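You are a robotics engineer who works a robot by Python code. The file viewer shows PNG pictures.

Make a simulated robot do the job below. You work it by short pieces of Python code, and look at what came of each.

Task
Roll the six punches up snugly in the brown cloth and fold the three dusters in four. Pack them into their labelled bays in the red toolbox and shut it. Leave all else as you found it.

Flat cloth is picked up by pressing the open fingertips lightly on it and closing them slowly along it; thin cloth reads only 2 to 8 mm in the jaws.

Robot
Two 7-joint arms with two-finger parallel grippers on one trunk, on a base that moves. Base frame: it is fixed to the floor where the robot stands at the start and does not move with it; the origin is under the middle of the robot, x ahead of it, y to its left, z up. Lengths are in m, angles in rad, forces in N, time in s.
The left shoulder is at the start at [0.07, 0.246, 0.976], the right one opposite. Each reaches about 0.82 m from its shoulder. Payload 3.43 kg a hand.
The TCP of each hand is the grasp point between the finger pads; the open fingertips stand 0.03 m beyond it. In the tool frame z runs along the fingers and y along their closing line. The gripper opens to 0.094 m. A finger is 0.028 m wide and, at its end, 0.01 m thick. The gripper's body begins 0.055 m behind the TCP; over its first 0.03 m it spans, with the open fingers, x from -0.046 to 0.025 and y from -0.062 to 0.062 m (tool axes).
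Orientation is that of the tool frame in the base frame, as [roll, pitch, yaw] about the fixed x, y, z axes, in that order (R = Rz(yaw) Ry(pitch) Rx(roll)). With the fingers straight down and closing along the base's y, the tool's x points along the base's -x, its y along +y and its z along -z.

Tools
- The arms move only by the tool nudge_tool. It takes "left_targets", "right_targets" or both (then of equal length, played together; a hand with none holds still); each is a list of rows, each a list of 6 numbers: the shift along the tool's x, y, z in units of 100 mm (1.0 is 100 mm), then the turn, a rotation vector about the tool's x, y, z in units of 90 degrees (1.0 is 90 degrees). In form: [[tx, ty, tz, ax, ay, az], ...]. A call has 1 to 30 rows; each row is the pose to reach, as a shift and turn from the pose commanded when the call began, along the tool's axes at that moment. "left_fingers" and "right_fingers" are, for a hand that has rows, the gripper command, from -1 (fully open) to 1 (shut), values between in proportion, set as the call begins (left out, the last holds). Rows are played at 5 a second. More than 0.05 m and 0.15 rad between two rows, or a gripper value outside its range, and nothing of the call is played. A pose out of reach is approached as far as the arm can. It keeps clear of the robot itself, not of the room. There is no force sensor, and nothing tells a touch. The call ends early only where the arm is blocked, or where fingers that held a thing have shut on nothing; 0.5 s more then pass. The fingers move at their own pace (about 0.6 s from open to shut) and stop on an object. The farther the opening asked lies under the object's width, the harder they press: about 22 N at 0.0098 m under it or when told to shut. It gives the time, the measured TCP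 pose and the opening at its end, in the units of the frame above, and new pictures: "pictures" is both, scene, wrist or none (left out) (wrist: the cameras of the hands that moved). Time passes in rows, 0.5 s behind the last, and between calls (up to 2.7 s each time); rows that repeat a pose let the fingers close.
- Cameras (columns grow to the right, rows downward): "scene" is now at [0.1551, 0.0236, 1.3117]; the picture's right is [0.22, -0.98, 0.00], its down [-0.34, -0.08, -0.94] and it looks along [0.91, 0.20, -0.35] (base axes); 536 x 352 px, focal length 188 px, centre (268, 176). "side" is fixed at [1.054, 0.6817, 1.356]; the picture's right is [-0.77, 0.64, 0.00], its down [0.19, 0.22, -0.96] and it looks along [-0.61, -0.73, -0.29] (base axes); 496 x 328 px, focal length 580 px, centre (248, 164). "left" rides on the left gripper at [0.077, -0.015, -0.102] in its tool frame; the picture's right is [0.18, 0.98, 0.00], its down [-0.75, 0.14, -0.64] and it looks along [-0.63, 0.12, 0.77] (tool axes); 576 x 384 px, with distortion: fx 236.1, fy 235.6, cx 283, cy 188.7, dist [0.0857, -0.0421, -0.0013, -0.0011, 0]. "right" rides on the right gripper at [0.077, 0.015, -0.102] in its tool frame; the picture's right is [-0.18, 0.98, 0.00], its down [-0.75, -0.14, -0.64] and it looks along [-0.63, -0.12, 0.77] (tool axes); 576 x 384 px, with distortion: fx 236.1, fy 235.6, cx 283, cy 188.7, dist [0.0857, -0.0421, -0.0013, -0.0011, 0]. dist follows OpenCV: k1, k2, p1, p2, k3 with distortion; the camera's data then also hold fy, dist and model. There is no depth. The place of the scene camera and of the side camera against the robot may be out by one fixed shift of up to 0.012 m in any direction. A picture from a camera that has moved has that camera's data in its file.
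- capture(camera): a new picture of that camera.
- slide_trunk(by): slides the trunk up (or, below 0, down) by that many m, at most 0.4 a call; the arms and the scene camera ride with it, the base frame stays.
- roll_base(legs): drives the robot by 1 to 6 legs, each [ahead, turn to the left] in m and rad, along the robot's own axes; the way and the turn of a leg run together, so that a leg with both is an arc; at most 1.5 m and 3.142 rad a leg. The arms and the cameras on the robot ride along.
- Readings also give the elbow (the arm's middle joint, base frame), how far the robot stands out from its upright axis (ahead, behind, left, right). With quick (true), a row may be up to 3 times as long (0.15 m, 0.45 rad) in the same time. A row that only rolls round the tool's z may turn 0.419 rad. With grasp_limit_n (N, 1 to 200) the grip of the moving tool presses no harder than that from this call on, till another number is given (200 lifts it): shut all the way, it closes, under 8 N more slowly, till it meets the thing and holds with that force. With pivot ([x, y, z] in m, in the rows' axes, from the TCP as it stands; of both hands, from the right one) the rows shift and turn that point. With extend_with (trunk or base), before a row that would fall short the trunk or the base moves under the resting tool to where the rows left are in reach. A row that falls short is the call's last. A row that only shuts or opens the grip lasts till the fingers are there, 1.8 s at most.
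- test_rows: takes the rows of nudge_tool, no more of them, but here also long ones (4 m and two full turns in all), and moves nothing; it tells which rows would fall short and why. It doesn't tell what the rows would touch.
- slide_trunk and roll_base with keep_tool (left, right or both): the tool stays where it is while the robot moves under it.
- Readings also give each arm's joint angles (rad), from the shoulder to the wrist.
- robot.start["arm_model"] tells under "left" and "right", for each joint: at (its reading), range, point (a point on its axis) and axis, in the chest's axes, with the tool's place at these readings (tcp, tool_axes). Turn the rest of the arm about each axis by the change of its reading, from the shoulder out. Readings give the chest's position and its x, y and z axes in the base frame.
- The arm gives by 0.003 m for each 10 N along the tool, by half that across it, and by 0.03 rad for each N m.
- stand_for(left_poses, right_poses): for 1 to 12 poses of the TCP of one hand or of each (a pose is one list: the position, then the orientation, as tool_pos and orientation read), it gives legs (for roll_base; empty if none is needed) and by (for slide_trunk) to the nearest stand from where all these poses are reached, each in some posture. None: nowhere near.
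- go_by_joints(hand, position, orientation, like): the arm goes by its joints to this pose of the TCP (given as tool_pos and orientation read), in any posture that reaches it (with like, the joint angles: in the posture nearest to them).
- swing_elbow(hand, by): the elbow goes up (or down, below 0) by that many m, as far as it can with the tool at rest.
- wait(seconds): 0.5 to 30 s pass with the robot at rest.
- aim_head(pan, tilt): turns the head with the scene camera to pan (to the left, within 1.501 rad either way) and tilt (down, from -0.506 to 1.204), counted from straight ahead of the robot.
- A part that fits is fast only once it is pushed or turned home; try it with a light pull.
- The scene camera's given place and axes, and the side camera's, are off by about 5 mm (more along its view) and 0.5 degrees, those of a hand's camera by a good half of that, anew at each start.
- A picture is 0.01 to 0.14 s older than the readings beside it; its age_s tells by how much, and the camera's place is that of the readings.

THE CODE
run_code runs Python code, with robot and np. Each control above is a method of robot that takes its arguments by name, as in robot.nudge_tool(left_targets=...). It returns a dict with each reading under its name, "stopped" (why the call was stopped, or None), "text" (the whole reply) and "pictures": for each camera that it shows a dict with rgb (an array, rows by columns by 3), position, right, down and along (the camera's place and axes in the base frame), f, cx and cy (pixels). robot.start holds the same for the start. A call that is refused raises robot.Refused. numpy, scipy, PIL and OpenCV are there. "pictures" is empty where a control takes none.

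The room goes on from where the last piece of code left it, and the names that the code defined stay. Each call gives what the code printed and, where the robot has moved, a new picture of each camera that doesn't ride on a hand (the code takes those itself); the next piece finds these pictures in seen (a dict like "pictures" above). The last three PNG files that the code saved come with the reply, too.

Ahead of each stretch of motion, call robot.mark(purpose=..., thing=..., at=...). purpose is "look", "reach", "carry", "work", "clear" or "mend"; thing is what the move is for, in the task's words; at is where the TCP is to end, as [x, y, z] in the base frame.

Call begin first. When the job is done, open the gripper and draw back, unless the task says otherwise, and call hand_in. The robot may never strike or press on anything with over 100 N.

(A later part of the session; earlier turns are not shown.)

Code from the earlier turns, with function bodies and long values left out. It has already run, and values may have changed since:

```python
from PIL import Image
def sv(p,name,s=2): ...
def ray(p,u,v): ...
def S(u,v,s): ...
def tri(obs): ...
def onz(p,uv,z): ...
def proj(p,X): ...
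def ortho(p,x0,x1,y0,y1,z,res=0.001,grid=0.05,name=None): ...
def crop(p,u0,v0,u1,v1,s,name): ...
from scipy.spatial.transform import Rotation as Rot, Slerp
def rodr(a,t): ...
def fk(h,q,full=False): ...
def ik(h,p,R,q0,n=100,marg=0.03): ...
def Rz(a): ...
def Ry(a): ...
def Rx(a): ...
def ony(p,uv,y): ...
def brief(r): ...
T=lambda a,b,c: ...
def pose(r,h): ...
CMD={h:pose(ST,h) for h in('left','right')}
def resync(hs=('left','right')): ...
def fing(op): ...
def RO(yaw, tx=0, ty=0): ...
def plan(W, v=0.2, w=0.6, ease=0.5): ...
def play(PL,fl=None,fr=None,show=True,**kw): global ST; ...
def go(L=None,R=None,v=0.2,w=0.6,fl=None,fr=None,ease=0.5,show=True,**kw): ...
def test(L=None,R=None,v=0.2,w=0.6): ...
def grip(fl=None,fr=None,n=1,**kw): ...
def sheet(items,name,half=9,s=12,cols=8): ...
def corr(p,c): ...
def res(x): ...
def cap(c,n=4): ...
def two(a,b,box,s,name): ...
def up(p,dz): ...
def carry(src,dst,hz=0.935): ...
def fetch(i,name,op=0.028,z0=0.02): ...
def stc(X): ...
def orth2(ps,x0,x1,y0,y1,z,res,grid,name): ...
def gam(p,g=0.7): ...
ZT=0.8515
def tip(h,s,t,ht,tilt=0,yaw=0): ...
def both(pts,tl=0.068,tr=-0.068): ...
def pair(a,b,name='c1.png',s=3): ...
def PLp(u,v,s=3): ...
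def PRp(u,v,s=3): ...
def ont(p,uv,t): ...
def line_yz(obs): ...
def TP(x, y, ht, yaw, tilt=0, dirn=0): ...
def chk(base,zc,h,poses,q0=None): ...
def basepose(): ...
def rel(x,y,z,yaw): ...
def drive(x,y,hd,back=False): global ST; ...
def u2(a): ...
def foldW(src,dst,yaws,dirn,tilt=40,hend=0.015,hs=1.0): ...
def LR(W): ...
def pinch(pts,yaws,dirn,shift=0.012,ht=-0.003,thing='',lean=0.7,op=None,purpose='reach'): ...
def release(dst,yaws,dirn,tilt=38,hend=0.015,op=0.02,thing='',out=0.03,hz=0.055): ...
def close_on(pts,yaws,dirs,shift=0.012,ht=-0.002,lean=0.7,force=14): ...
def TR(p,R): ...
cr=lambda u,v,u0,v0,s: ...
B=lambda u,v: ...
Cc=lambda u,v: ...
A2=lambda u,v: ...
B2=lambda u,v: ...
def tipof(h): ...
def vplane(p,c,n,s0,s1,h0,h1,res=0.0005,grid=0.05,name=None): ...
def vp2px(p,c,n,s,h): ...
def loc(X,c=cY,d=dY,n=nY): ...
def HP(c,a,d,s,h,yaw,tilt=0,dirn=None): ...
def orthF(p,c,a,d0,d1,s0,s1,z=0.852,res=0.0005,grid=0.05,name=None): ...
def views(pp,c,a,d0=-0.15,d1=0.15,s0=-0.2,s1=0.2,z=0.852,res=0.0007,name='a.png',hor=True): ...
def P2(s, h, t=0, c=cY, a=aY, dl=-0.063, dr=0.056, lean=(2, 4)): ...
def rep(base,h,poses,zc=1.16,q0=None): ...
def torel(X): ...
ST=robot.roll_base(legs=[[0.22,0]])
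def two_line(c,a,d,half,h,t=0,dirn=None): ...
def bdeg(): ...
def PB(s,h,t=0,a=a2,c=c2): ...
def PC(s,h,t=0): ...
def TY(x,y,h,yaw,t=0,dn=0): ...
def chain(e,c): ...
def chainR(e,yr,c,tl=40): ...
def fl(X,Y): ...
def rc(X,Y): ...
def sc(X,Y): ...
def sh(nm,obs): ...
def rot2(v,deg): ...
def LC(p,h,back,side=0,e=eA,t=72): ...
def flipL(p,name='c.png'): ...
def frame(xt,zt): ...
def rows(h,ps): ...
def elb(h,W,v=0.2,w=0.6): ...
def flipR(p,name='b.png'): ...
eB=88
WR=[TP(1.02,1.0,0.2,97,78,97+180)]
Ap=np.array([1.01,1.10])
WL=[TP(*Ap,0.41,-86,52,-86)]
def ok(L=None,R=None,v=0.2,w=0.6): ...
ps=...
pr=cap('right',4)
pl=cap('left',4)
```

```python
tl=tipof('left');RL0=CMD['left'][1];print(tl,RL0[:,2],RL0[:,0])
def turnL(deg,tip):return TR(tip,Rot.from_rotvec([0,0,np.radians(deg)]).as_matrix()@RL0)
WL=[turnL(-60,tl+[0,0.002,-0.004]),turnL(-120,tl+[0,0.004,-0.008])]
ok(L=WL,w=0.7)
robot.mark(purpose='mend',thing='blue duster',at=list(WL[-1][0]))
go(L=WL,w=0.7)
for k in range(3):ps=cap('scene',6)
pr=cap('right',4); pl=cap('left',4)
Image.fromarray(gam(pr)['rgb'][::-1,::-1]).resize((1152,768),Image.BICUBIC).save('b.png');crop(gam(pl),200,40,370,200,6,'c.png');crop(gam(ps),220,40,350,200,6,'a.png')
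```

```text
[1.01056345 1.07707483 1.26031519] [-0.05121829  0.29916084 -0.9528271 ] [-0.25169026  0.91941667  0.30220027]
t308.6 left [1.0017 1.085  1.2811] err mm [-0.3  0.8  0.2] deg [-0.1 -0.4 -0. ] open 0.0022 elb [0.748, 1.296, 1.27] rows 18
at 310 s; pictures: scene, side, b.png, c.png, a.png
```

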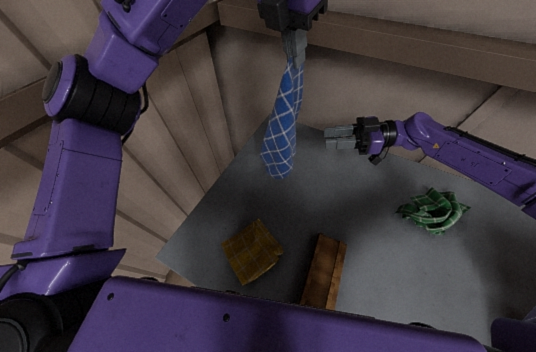

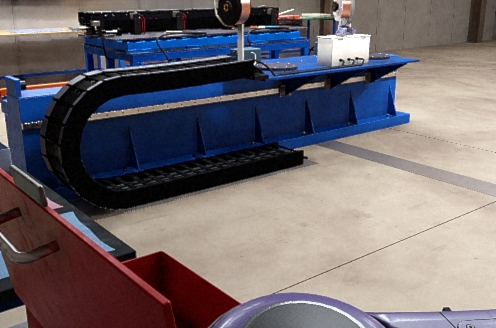

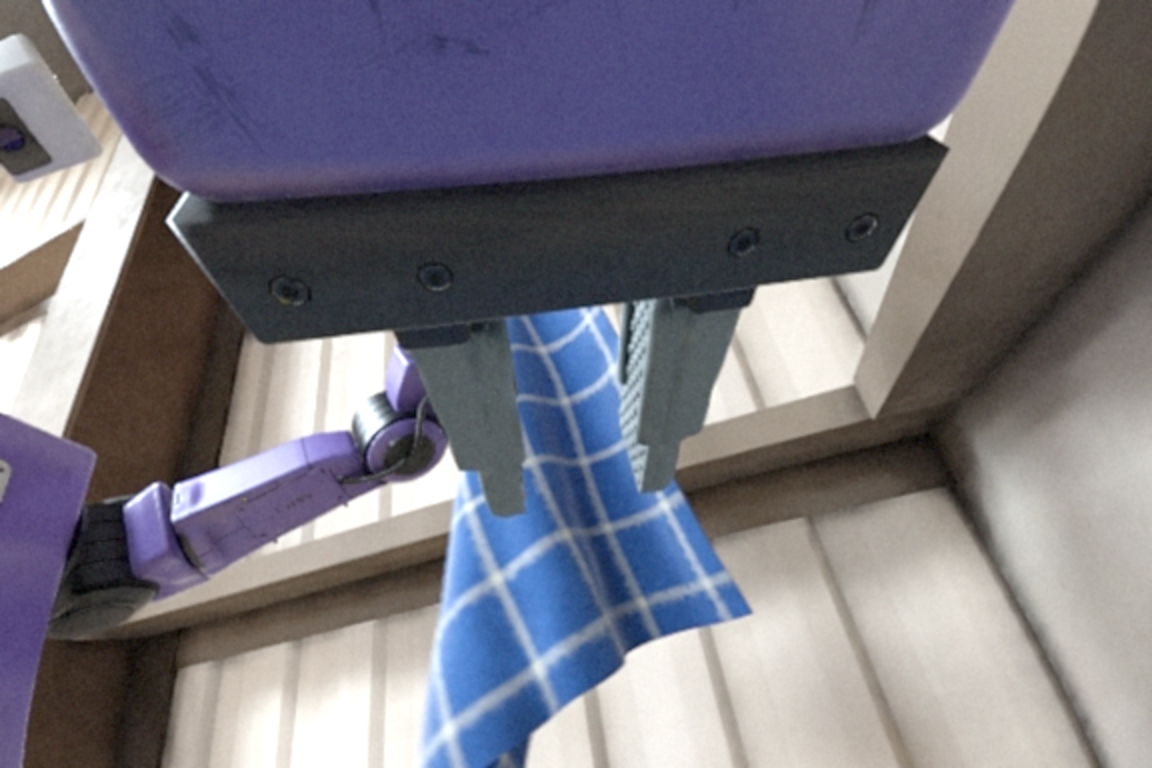

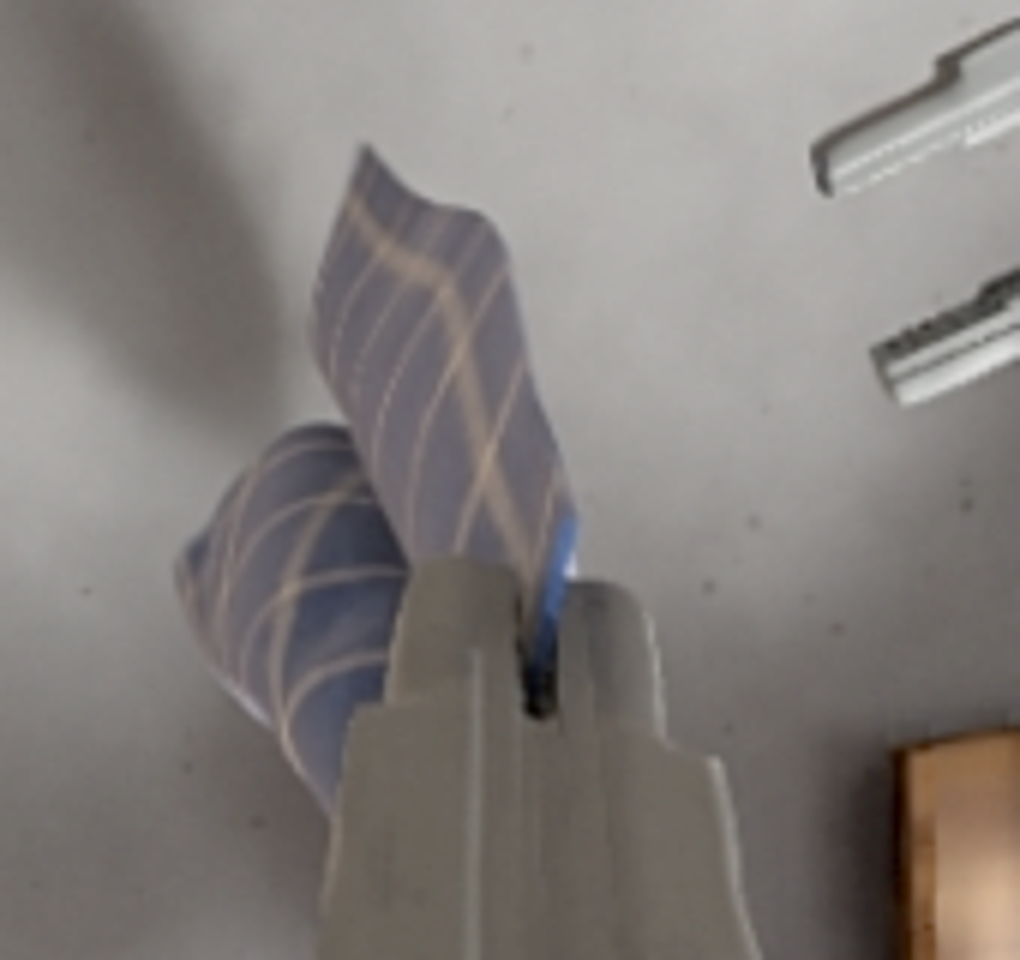

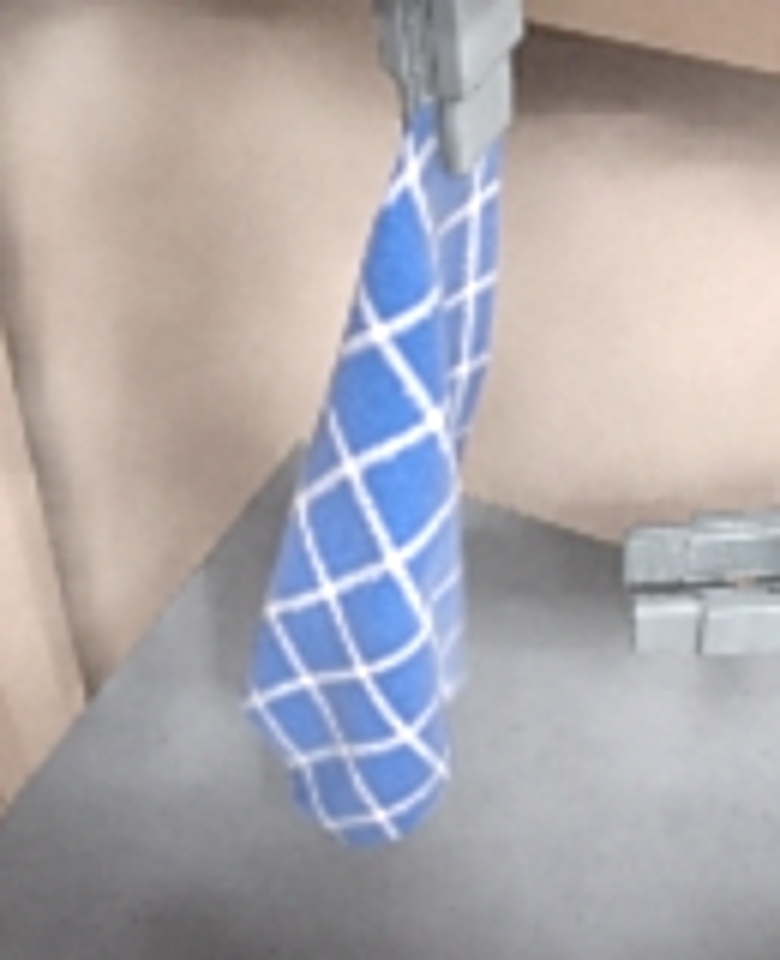

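```python
def fr2(X,Y):return (575.5-X/2-0.25+0.25,383.5-Y/2)
def lc(X,Y):return (200+X/6-0.42,40+Y/6-0.42)
D=sh('D',[(pr,fr2(752,612)),(pl,lc(365,145))])
sh('cross1',[(pr,fr2(712,585)),(pl,lc(353,212))])
sh('edge s1',[(pr,fr2(730,573)),(pl,lc(378,168))])
sh('edge s2',[(pr,fr2(680,495)),(pl,lc(415,195))])
sh('cross2',[(pr,fr2(668,503)),(pl,lc(385,248))])
print(ST['text'].split('\n')[3:14])
def Lin(c,a,d,h,t,lean=0,yaw=None,s=0.11):
    e=a+90;p=c+d*u2(a)+s*u2(e);R=TP(0,0,0,(e-360+10) if yaw is None else yaw,t,e)[1]
    R=Rot.from_rotvec(np.r_[u2(e),0]*np.radians(lean)).as_matrix()@R;return TR([p[0],p[1],ZT+h],R)
for c,a in((np.array([1.05,0.92]),15),(np.array([1.04,0.935]),8)):
    Ls=[TP(1.01,1.08,0.4,-255),Lin(c,a,0.07,0.28,60),Lin(c,a,-0.105,0.11,42),Lin(c,a,0.03,0.018,38,18)]
    Rs=[TP(1.01,1.05,0.2,105,78,-75),HP(c,a,0.07,-0.11,0.28,a+90),HP(c,a,-0.105,-0.11,0.11,a+90),HP(c,a,0.03,-0.11,0.012,a+90,25,a)]
    for h,P in(('left',Ls),('right',Rs)):
        w,o=chk(bdeg(),1.25,h,P);print(h,[('%.3f %.2f'%(e,d),el.round(2)) for e,d,el in o])
```

```text
D [1.0804 1.0885] h 0.1619 [0.0002, 0.0002]
cross1 [1.0665 1.0933] h 0.1755 [0.0001, 0.0001]
edge s1 [1.0754 1.0864] h 0.1784 [0.0009, 0.0009]
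edge s2 [1.0655 1.08  ] h 0.2162 [0.001, 0.001]
cross2 [1.0572 1.0874] h 0.2154 [0.0, 0.0]
['left_opening: 0.0022', 'left_joint angles: [1.913, 0.26, 2.023, 1.293, -0.6, -2.41, -1.686]', 'left_elbow: [0.748, 1.296, 1.27]', 'right_tool_pos: [1.0525, 0.9572, 1.0687]', 'right_orientation: [-3.114, 1.363, -1.199]', 'right_opening: 0.0336', 'right_joint angles: [1.674, 1.007, 1.293, 1.651, 0.225, -1.121, -1.367]', 'right_elbow: [0.897, 0.535, 1.171]', "left joints allow a turn about the tool's z of: [1.571, -5.934]", 'trunk travel left (down, up): [-0.742, 0.098]', 'robot x, y, heading: [0.5181, 0.9121, 0.307]']
left [('0.000 0.55', array([0.78, 1.27, 1.32])), ('0.082 0.49', array([0.73, 1.3 , 1.12])), ('0.030 0.38', array([0.61, 1.27, 1.  ])), ('0.087 0.54', array([0.71, 1.23, 1.05]))]
right [('0.000 0.46', array([0.92, 0.57, 1.22])), ('0.000 0.51', array([0.89, 0.63, 1.42])), ('0.000 0.34', array([0.86, 0.56, 1.41])), ('0.000 0.59', array([0.95, 0.71, 1.24]))]
left [('0.000 0.55', array([0.78, 1.27, 1.32])), ('0.104 0.52', array([0.75, 1.29, 1.14])), ('0.051 0.40', array([0.63, 1.29, 1.02])), ('0.103 0.55', array([0.72, 1.23, 1.06]))]
right [('0.000 0.46', array([0.92, 0.57, 1.22])), ('0.000 0.50', array([0.87, 0.63, 1.43])), ('0.000 0.32', array([0.87, 0.61, 1.43])), ('0.000 0.57', array([0.95, 0.69, 1.26]))]
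at 310 s; pictures: none, as the robot has not moved
```

```python
tl2=tipof('left')
WL=[turnL(-153,tl2)]
Rg=frame(-np.array([-0.017,0.001,0.054]),np.r_[u2(108)*0.98,-0.2])
hp=np.array([1.064,1.05,ZT+0.19])
WR=[TR(hp-0.042*Rg[:,2],Rg)]
ok(L=WL+WL,R=WR+[TR(hp+0.02*Rg[:,2],Rg)]);print(elb('right',WR)[-1])
robot.mark(purpose='mend',thing='blue duster',at=list(WR[-1][0]))
go(L=WL,R=WR,w=0.45,v=0.1,fr=0.03)
for k in range(2):ps=cap('scene',6)
pr=cap('right',4); pl=cap('left',4)
flipR(pr);crop(gam(pl),200,40,370,200,6,'c.png');crop(gam(ps),220,40,350,200,6,'a.png')
```

```text
[0.91794503 0.56522541 1.15734106]
t314.6 left [1.0051 1.0885 1.2815] err mm [-0.   0.1  0.6] deg [ 0.  -0.4 -0. ] open 0.0022 elb [0.75, 1.295, 1.265] rows 9
t314.6 right [1.0839 0.9827 1.0571] err mm [-1.9 -0.2  1.2] deg [ 0.1 -0.1 -0.1] open 0.0298 elb [0.915, 0.565, 1.158] rows 9
at 315 s; pictures: scene, side, b.png, c.png, a.png
```

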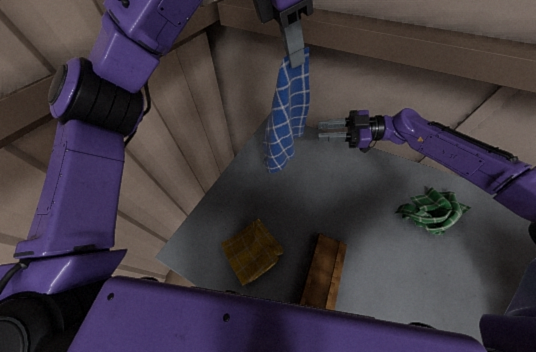

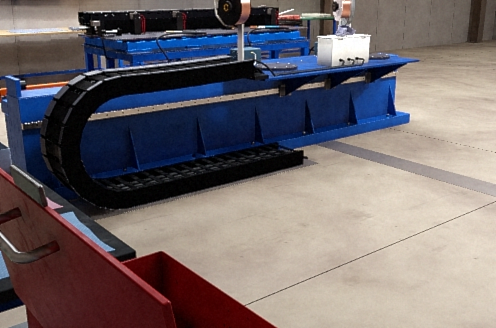

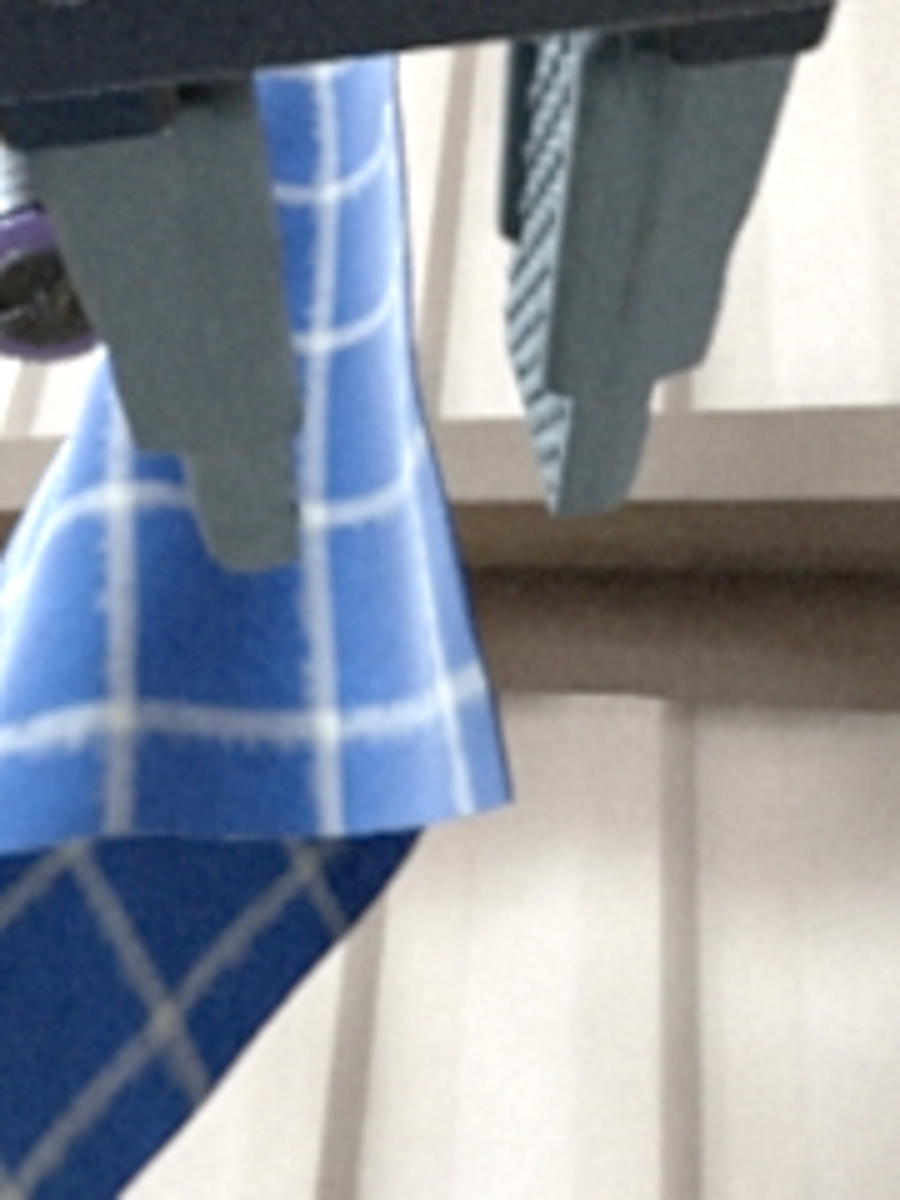

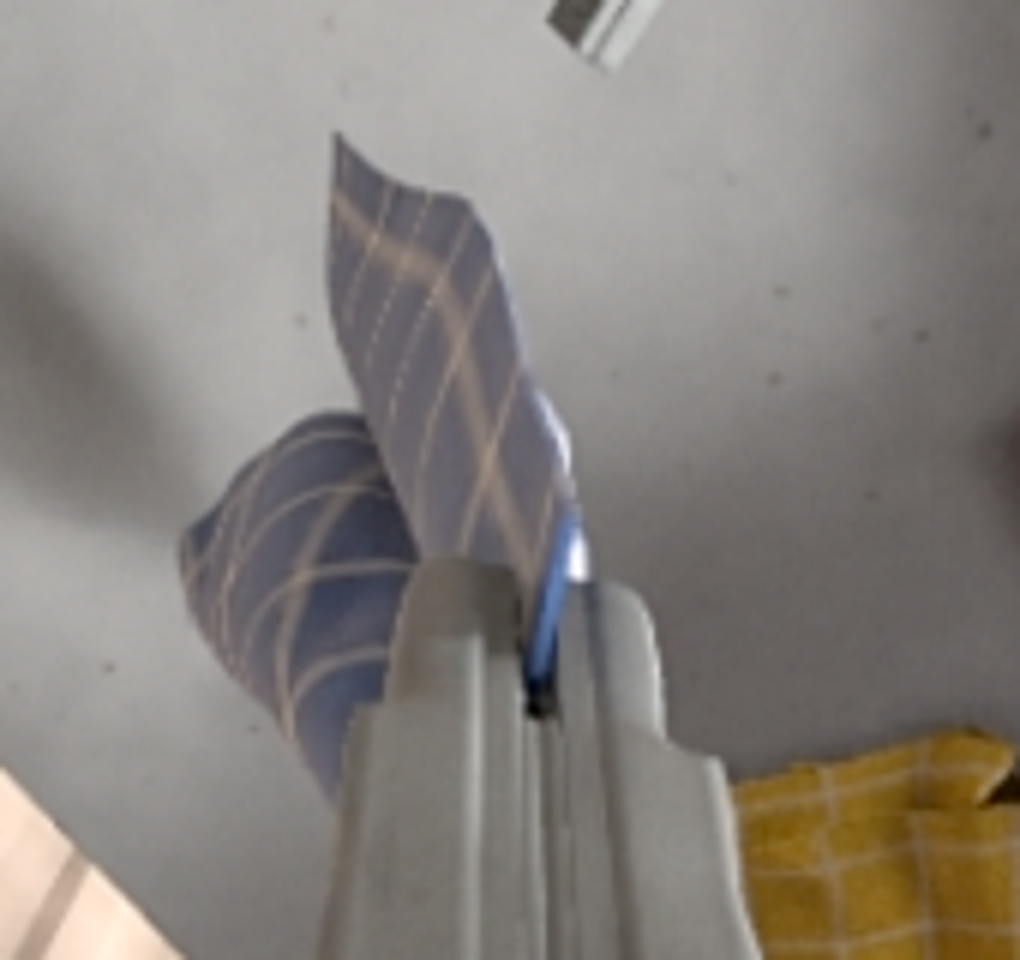

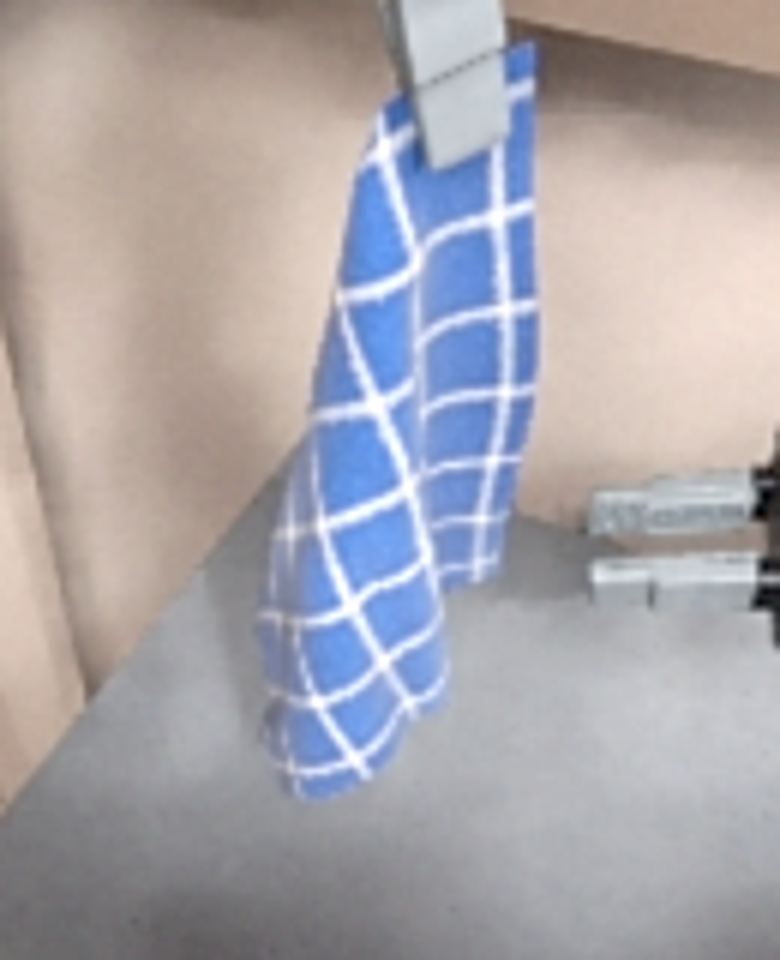

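```python
D=sh('D',[(pr,fl(512,800)),(pl,lc(337,132))])
e1=sh('e1',[(pr,fl(483,675)),(pl,lc(352,152))])
e2=sh('e2',[(pr,fl(428,440)),(pl,lc(393,185))])
x1=sh('cross1',[(pr,fl(443,700)),(pl,lc(337,200))])
up_=(e2-D)/np.linalg.norm(e2-D);hp=D+0.029*up_;print(hp,up_)
Rg=frame(-up_,np.r_[u2(110)*0.98,-0.15]);print(Rg[:,2])
WR=[TR(hp-0.012*Rg[:,2],Rg),TR(hp+0.021*Rg[:,2],Rg)]
ok(R=WR)
robot.mark(purpose='mend',thing='blue duster',at=list(WR[-1][0]))
go(R=WR,v=0.07)
grip(fr=0,grasp_limit_n=14)
pr=cap('right',4); pl=cap('left',4)
flipR(pr);crop(gam(pl),200,40,370,200,6,'c.png')
```

```text
D [1.0785 1.0539] h 0.1628 [0.0009, 0.0009]
e1 [1.0724 1.0545] h 0.1792 [0.0007, 0.0007]
e2 [1.0602 1.053 ] h 0.2159 [0.0008, 0.0008]
cross1 [1.0656 1.0628] h 0.1766 [0.0026, 0.0026]
[1.06905226 1.05343536 1.04171394] [-0.32578424 -0.01602218  0.94530837]
[-0.33808281  0.92887489 -0.15129919]
t317.3 right [1.0701 1.0447 1.0438] err mm [-2.  -0.4  0.7] deg [ 0.1  0.2 -0.1] open 0.0298 elb [0.933, 0.609, 1.143] rows 8
t319.1 right [1.0706 1.0443 1.0439] err mm [-1.5 -0.8  0.8] deg [ 0.1  0.2 -0.1] open 0.0019 elb [0.933, 0.608, 1.143] rows 1
at 320 s; pictures: scene, side, b.png, c.png
```

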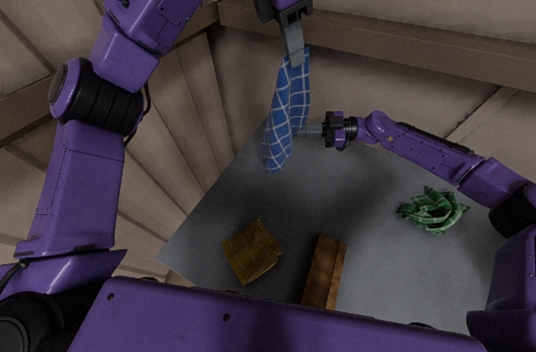

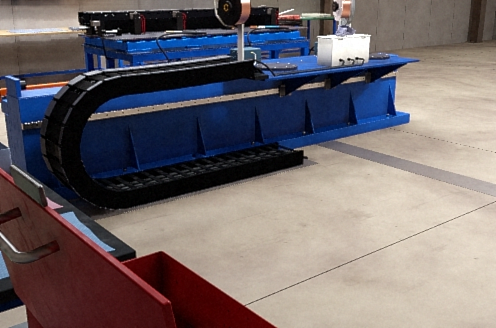

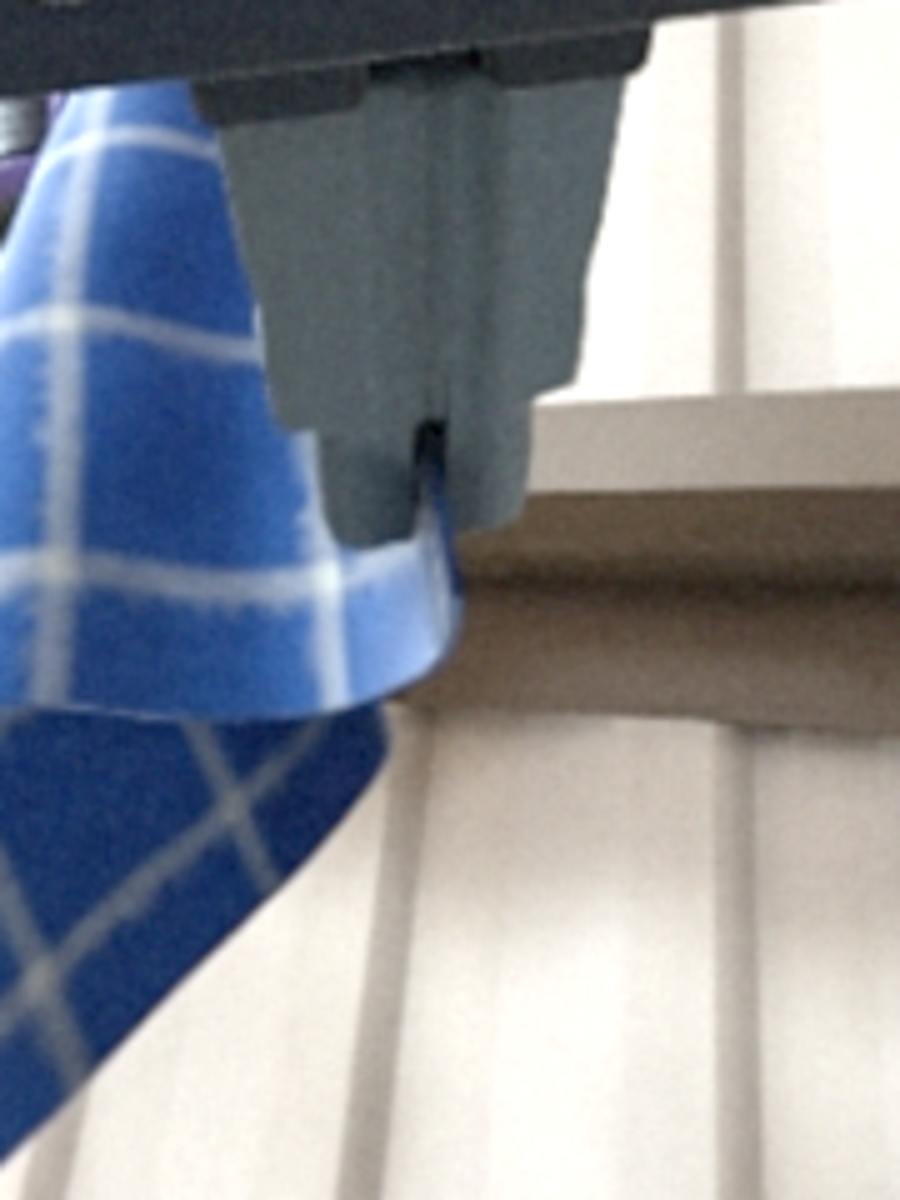

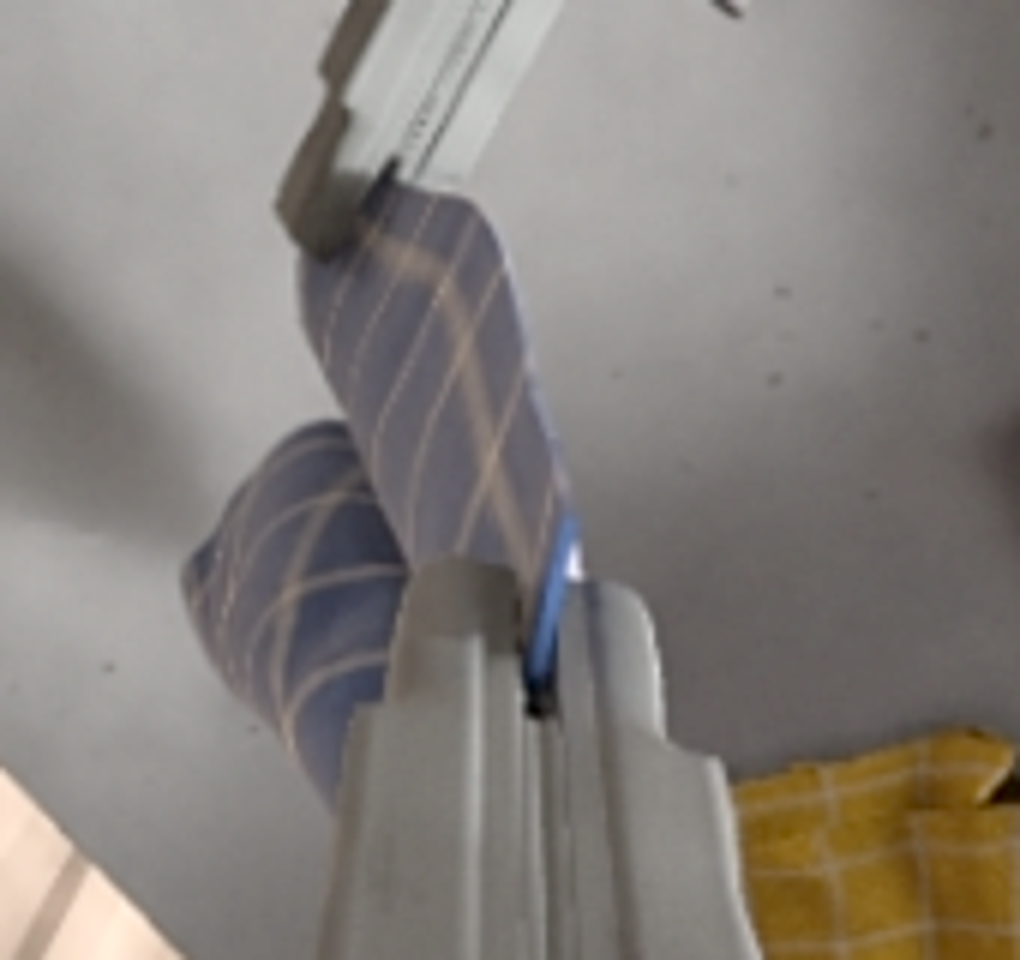

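```python
c4=np.array([1.035,0.965]);a4=0
tl,tr=tipof('left'),tipof('right');print(tl,tr,np.linalg.norm(tl-tr))
def slerp(R0,R1,f):return Rot.from_rotvec(Rot.from_matrix(R1@R0.T).as_rotvec()*f).as_matrix()@R0
def level(l1,r1,RL1,RR1,span,fs=(0.25,0.5,0.75,1.0)):
    tl,tr=tipof('left'),tipof('right');m0=(tl+tr)/2;v0=tl-tr;m1=(l1+r1)/2;v1=l1-r1;n0,n1=np.linalg.norm(v0),np.linalg.norm(v1);WL=[];WR=[]
    om=np.arccos(np.clip(v0@v1/n0/n1,-1,1))
    for f in fs:
        m=m0+(m1-m0)*f;v=(np.sin((1-f)*om)*v0/n0+np.sin(f*om)*v1/n1)/np.sin(om)*(n1 if f==1 else span)
        WL.append(TR(m+v/2,slerp(CMD['left'][1],RL1,f)));WR.append(TR(m-v/2,slerp(CMD['right'][1],RR1,f)))
    return WL,WR
RL1=TP(0,0,0,-180,38,145)[1];RR1=RO(90)
l1=np.r_[c4+[0.07,0.105],ZT+0.29];r1=np.r_[c4+[0.075,-0.105],ZT+0.285]
WL,WR=level(l1,r1,RL1,RR1,0.205)
ok(L=WL,R=WR);print(elb('right',WR).round(2).min(0),elb('left',WL).round(2).max(0))
robot.mark(purpose='mend',thing='blue duster',at=list(WL[-1][0]))
go(L=WL,R=WR,v=0.15,w=0.6)
for k in range(2):ps=cap('scene',6)
pr=cap('right',4); pl=cap('left',4)
vplane(gam(ps),c4+[0.07,0],u2(90),-0.2,0.2,-0.04,0.36,name='a.png');pair(pl,pr,'c.png')
```

```text
[1.01056345 1.08107483 1.25231519] [1.06195252 1.07294173 1.03853666] 0.2200187312211096
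[0.86 0.56 1.15] [0.75 1.33 1.26]
t323.2 left [1.09   1.0806 1.1656] err mm [0.1 0.  0.5] deg [ 0.1 -0.2 -0.3] open 0.0022 elb [0.753, 1.328, 1.165] rows 16
t323.2 right [1.1076 0.8597 1.1681] err mm [-2.4 -0.3  1.6] deg [-0.1 -0.2  0.2] open 0.0019 elb [0.856, 0.637, 1.366] rows 16
at 324 s; pictures: scene, side, a.png, c.png
```

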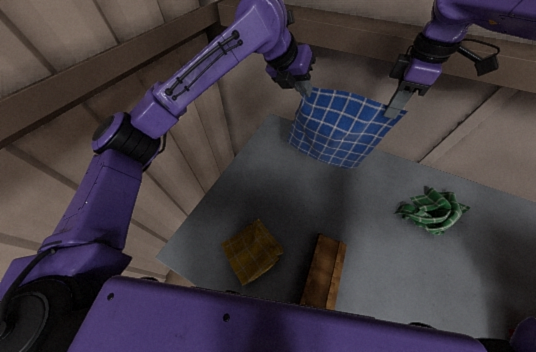

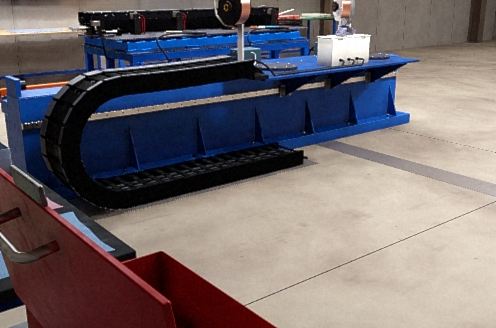

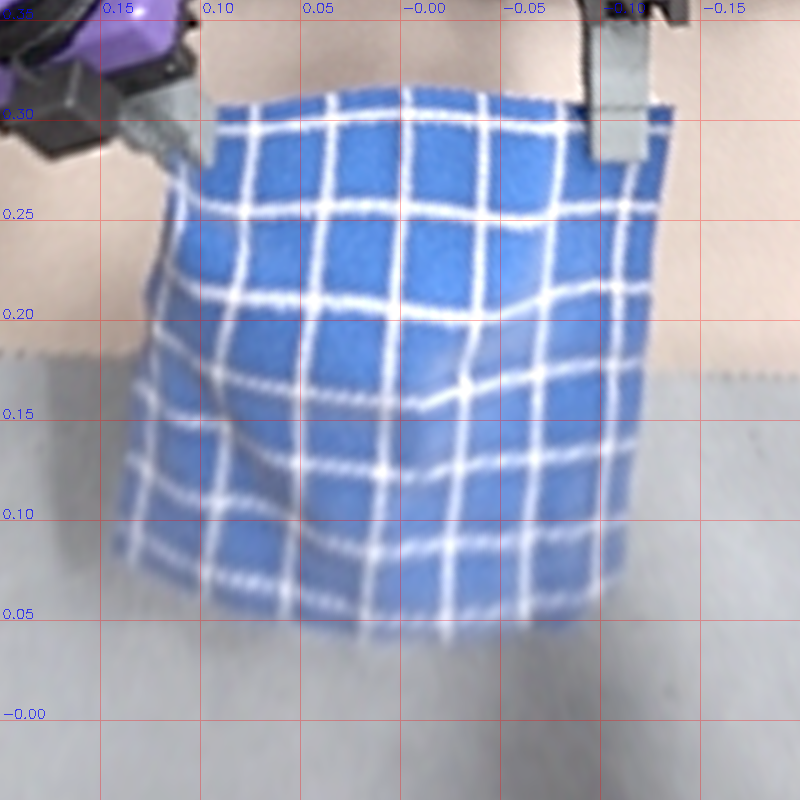

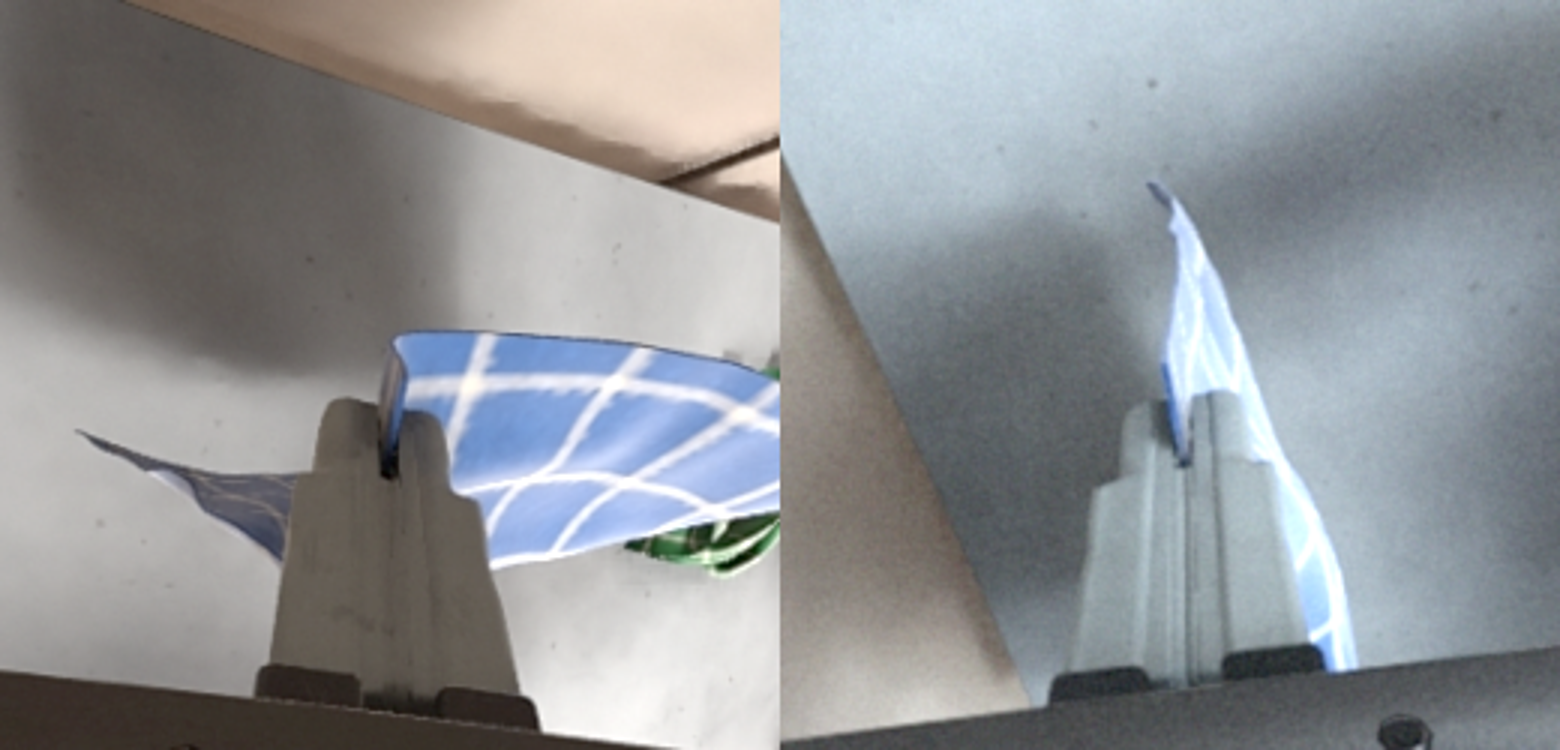

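```python
pth=[(0.06,0.243,36),(0.008,0.2,32),(-0.055,0.155,26),(-0.115,0.11,18)]
WL=[TP(*(c4+[d-0.003,0.106]),h+0.003,-180,t,135) for d,h,t in pth];WR=[TP(*(c4+[d,-0.105]),h,90) for d,h,t in pth]
ok(L=WL,R=WR,v=0.12);eR=elb('right',WR);eL=elb('left',WL);print(eR[-1].round(2),eL[-1].round(2))
assert eL[:,1].max()<1.41 or eL[-1,2]<1.11
robot.mark(purpose='work',thing='blue duster',at=list(WL[-1][0]))
go(L=WL,R=WR,v=0.12)
ps=cap('scene',6);pr=cap('right',3); pl=cap('left',3)
views([pl,ps,pr],c4,0)
Image.fromarray(np.hstack([gam(pl)['rgb'],gam(pr)['rgb']])).save('c.png')
```

```text
[0.84 0.59 1.37] [0.69 1.39 1.11]
t327.1 left [0.9115 1.0787 0.9927] err mm [ 1.1  1.1 -0.3] deg [ 0.1 -0.3 -0.1] open 0.0022 elb [0.687, 1.395, 1.111] rows 14
t327.1 right [0.9182 0.8601 0.9919] err mm [-1.8  0.1  0.4] deg [ 0.  -0.2  0.2] open 0.0019 elb [0.835, 0.5909, 1.365] rows 14
at 327 s; pictures: scene, side, a.png, c.png
```

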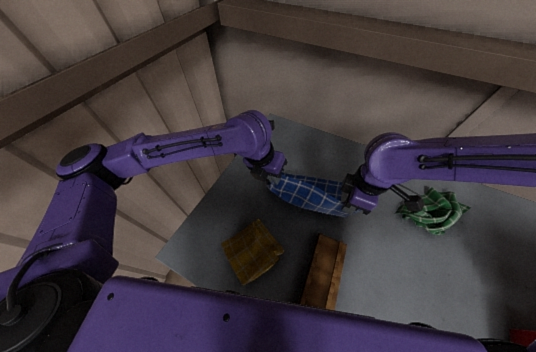

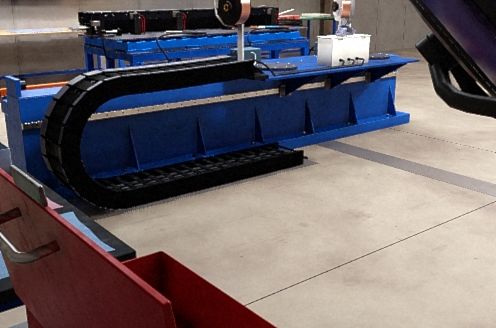

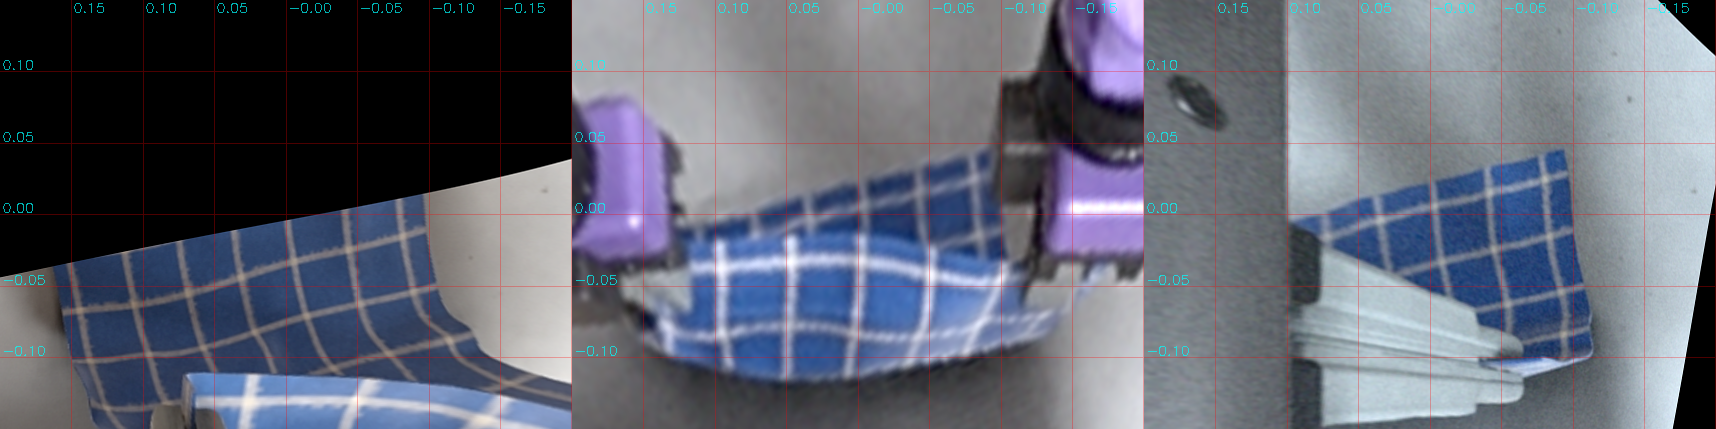

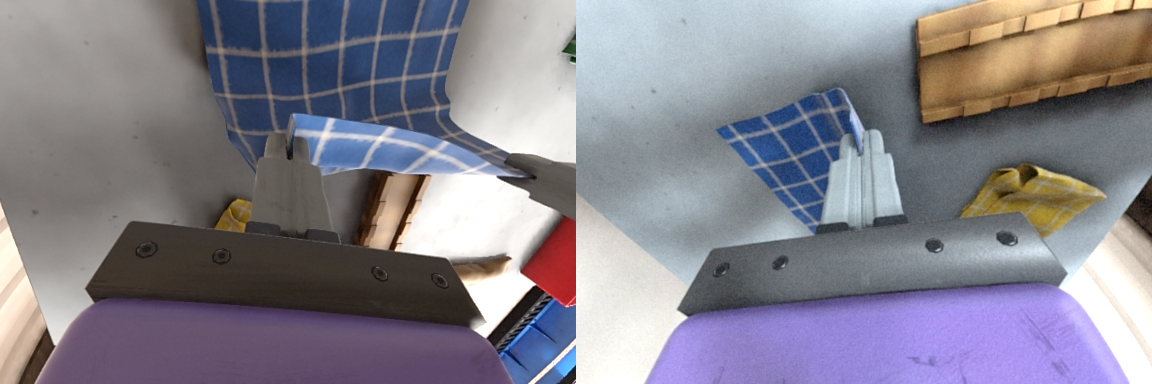

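```python
a5=14;c5=np.array([0.982,0.9857])
WL=[HP(c5,a5,d,s,h,yw,t,dn) for d,s,h,yw,t,dn in[(-0.032,0.103,0.093,-175,18,125),(-0.006,0.107,0.062,-170,21,112),(0.012,0.11,0.031,-167,24,104),(0.02,0.11,0.013,-166,25,100)]]
WR=[HP(c5,a5,d,-0.104,h,yw,t) for d,h,yw,t in[(-0.052,0.092,96,9),(-0.004,0.058,101,20),(0.02,0.029,103,27),(0.028,0.012,104,29)]]
ok(L=WL,R=WR,v=0.12);eR=elb('right',WR);eL=elb('left',WL);print(eR[-1].round(2),eL.round(2))
robot.mark(purpose='work',thing='blue duster',at=list(WL[-1][0]))
go(L=WL,R=WR,v=0.12)
ps=cap('scene',6);pr=cap('right',3); pl=cap('left',3)
views([pl,ps,pr],c5,a5)
pair(pl,pr,'c.png')
```

```text
[0.94 0.7  1.22] [[0.69 1.39 1.11]
 [0.68 1.39 1.09]
 [0.68 1.39 1.06]
 [0.68 1.38 1.06]
 [0.68 1.38 1.06]]
t329.6 left [0.9738 1.1107 0.8919] err mm [1.2 0.9 0.2] deg [ 0.1 -0.4 -0.3] open 0.0022 elb [0.682, 1.379, 1.058] rows 10
t329.6 right [1.0468 0.895  0.8905] err mm [-1.6 -0.1  0.8] deg [ 0.4 -0.2  0.2] open 0.0019 elb [0.941, 0.701, 1.227] rows 10
at 330 s; pictures: scene, side, a.png, c.png
```

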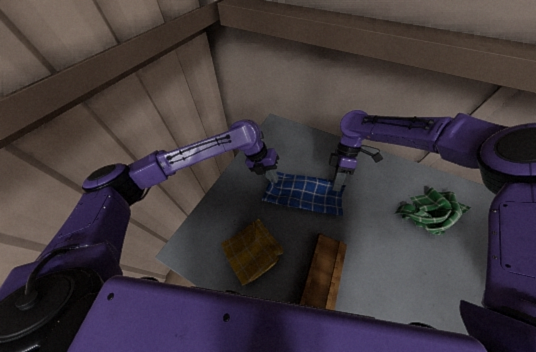

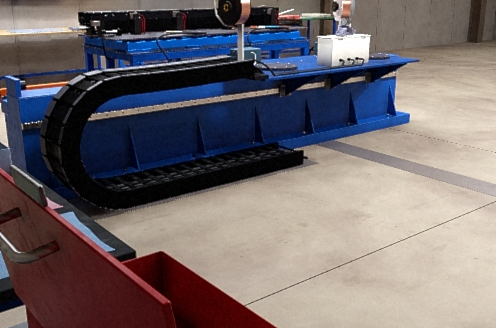

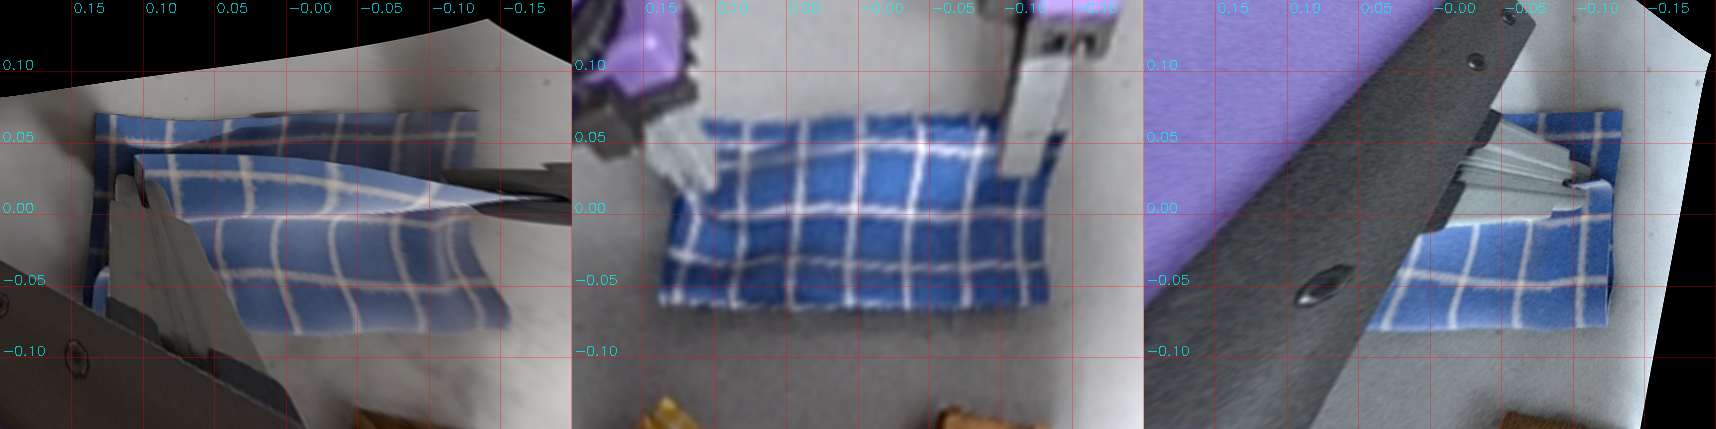

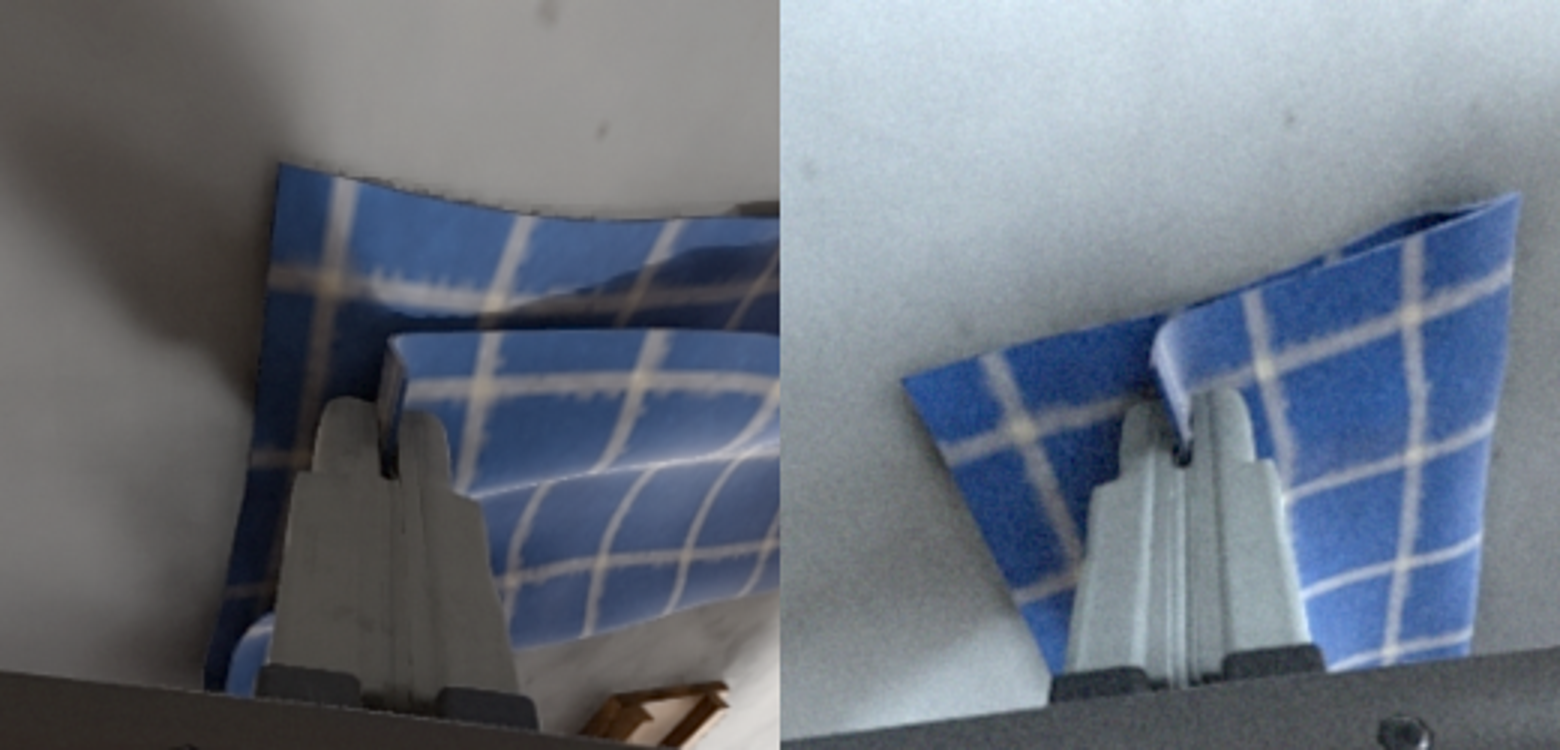

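```python
WL=[HP(c5,a5,0.024,s,h,-166,t,100) for s,h,t in[(0.121,0.012,20),(0.136,0.008,11),(0.15,0.010,4),(0.148,0.045,0)]]+[HP(c5,a5,0.06,0.085,0.07,-166)]
WR=[HP(c5,a5,d,-0.104,h,yw,t) for d,h,yw,t in[(0.041,0.011,104,23),(0.058,0.008,104,12),(0.072,0.010,104,5),(0.07,0.045,98,0)]]+[HP(c5,a5,-0.03,-0.085,0.07,55)]
pre=(HP(c5,a5,0.057,0,0.035,a5-180,5,a5),HP(c5,a5,-0.066,0,0.035,a5,3,a5+180))
def PD(s,h,t=0,c=c5,a=a5,dl=0.057,dr=-0.066,lean=(5,3)):
    out=[]
    for d,yaw,ln,dn in((dl,a-180,lean[0],a),(dr,a,lean[1],a+180)):
        p=c+d*u2(a)+s*u2(a+90);R=TP(0,0,0,yaw,ln,dn)[1]
        R=Rot.from_rotvec(np.r_[u2(a),0]*np.radians(t)).as_matrix()@R
        out.append(TR([p[0],p[1],ZT+h],R))
    return out
for nm,ch in(('+s',[PD(0,0),PD(-0.05,0.135),PD(0.10,0.014,-30)]),('-s',[PD(0,0),PD(0.085,0.135),PD(-0.06,0.014,15)])):
    print(nm);test(L=WL+[pre[0]]+[x[0] for x in ch],R=WR+[pre[1]]+[x[1] for x in ch])
    print(elb('left',WL+[pre[0]]+[x[0] for x in ch]).max(0).round(2),elb('right',WR+[pre[1]]+[x[1] for x in ch]).min(0).round(2))
ok(L=WL,R=WR)
robot.mark(purpose='clear',thing='blue duster',at=list(WL[-1][0]))
go(L=WL,R=WR,v=[0.05,0.05,0.06,0.1,0.16],fl=0.014,fr=0.014)
ps=cap('scene',6);pr=cap('right',3); pl=cap('left',3)
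views([pl,ps,pr],c5,a5,-0.13,0.13,-0.18,0.18,res=0.0006)
```

```text
+s
30 rows: every row is in reach
[0.8  1.38 1.17] [0.77 0.67 1.23]
-s
31 rows: left hand would fall short: row 28, 29, 30 (row 28: the arm would meet the robot's body; short by 0.014 m and 0.017 rad; no clear posture reaches the last pose from here; it does with the base 0.1 m ahead and 0.0 to the left; it does with the tool turned by [-0.262, -0.436, -0.07] rad about the base axes; with extend_with the robot looks for a place from which the rows are in reach)
[0.8  1.38 1.16] [0.79 0.67 1.23]
t333.0 left [1.0208 1.0828 0.9517] err mm [1.1 0.1 0.2] deg [ 0.1 -0.1 -0.3] open 0.0141 elb [0.766, 1.301, 1.127] rows 15
t333.0 right [0.9717 0.8958 0.9524] err mm [-1.8 -0.2  0.9] deg [ 0.2 -0.4 -0.1] open 0.0141 elb [0.857, 0.679, 1.373] rows 15
at 333 s; pictures: scene, side, a.png
```

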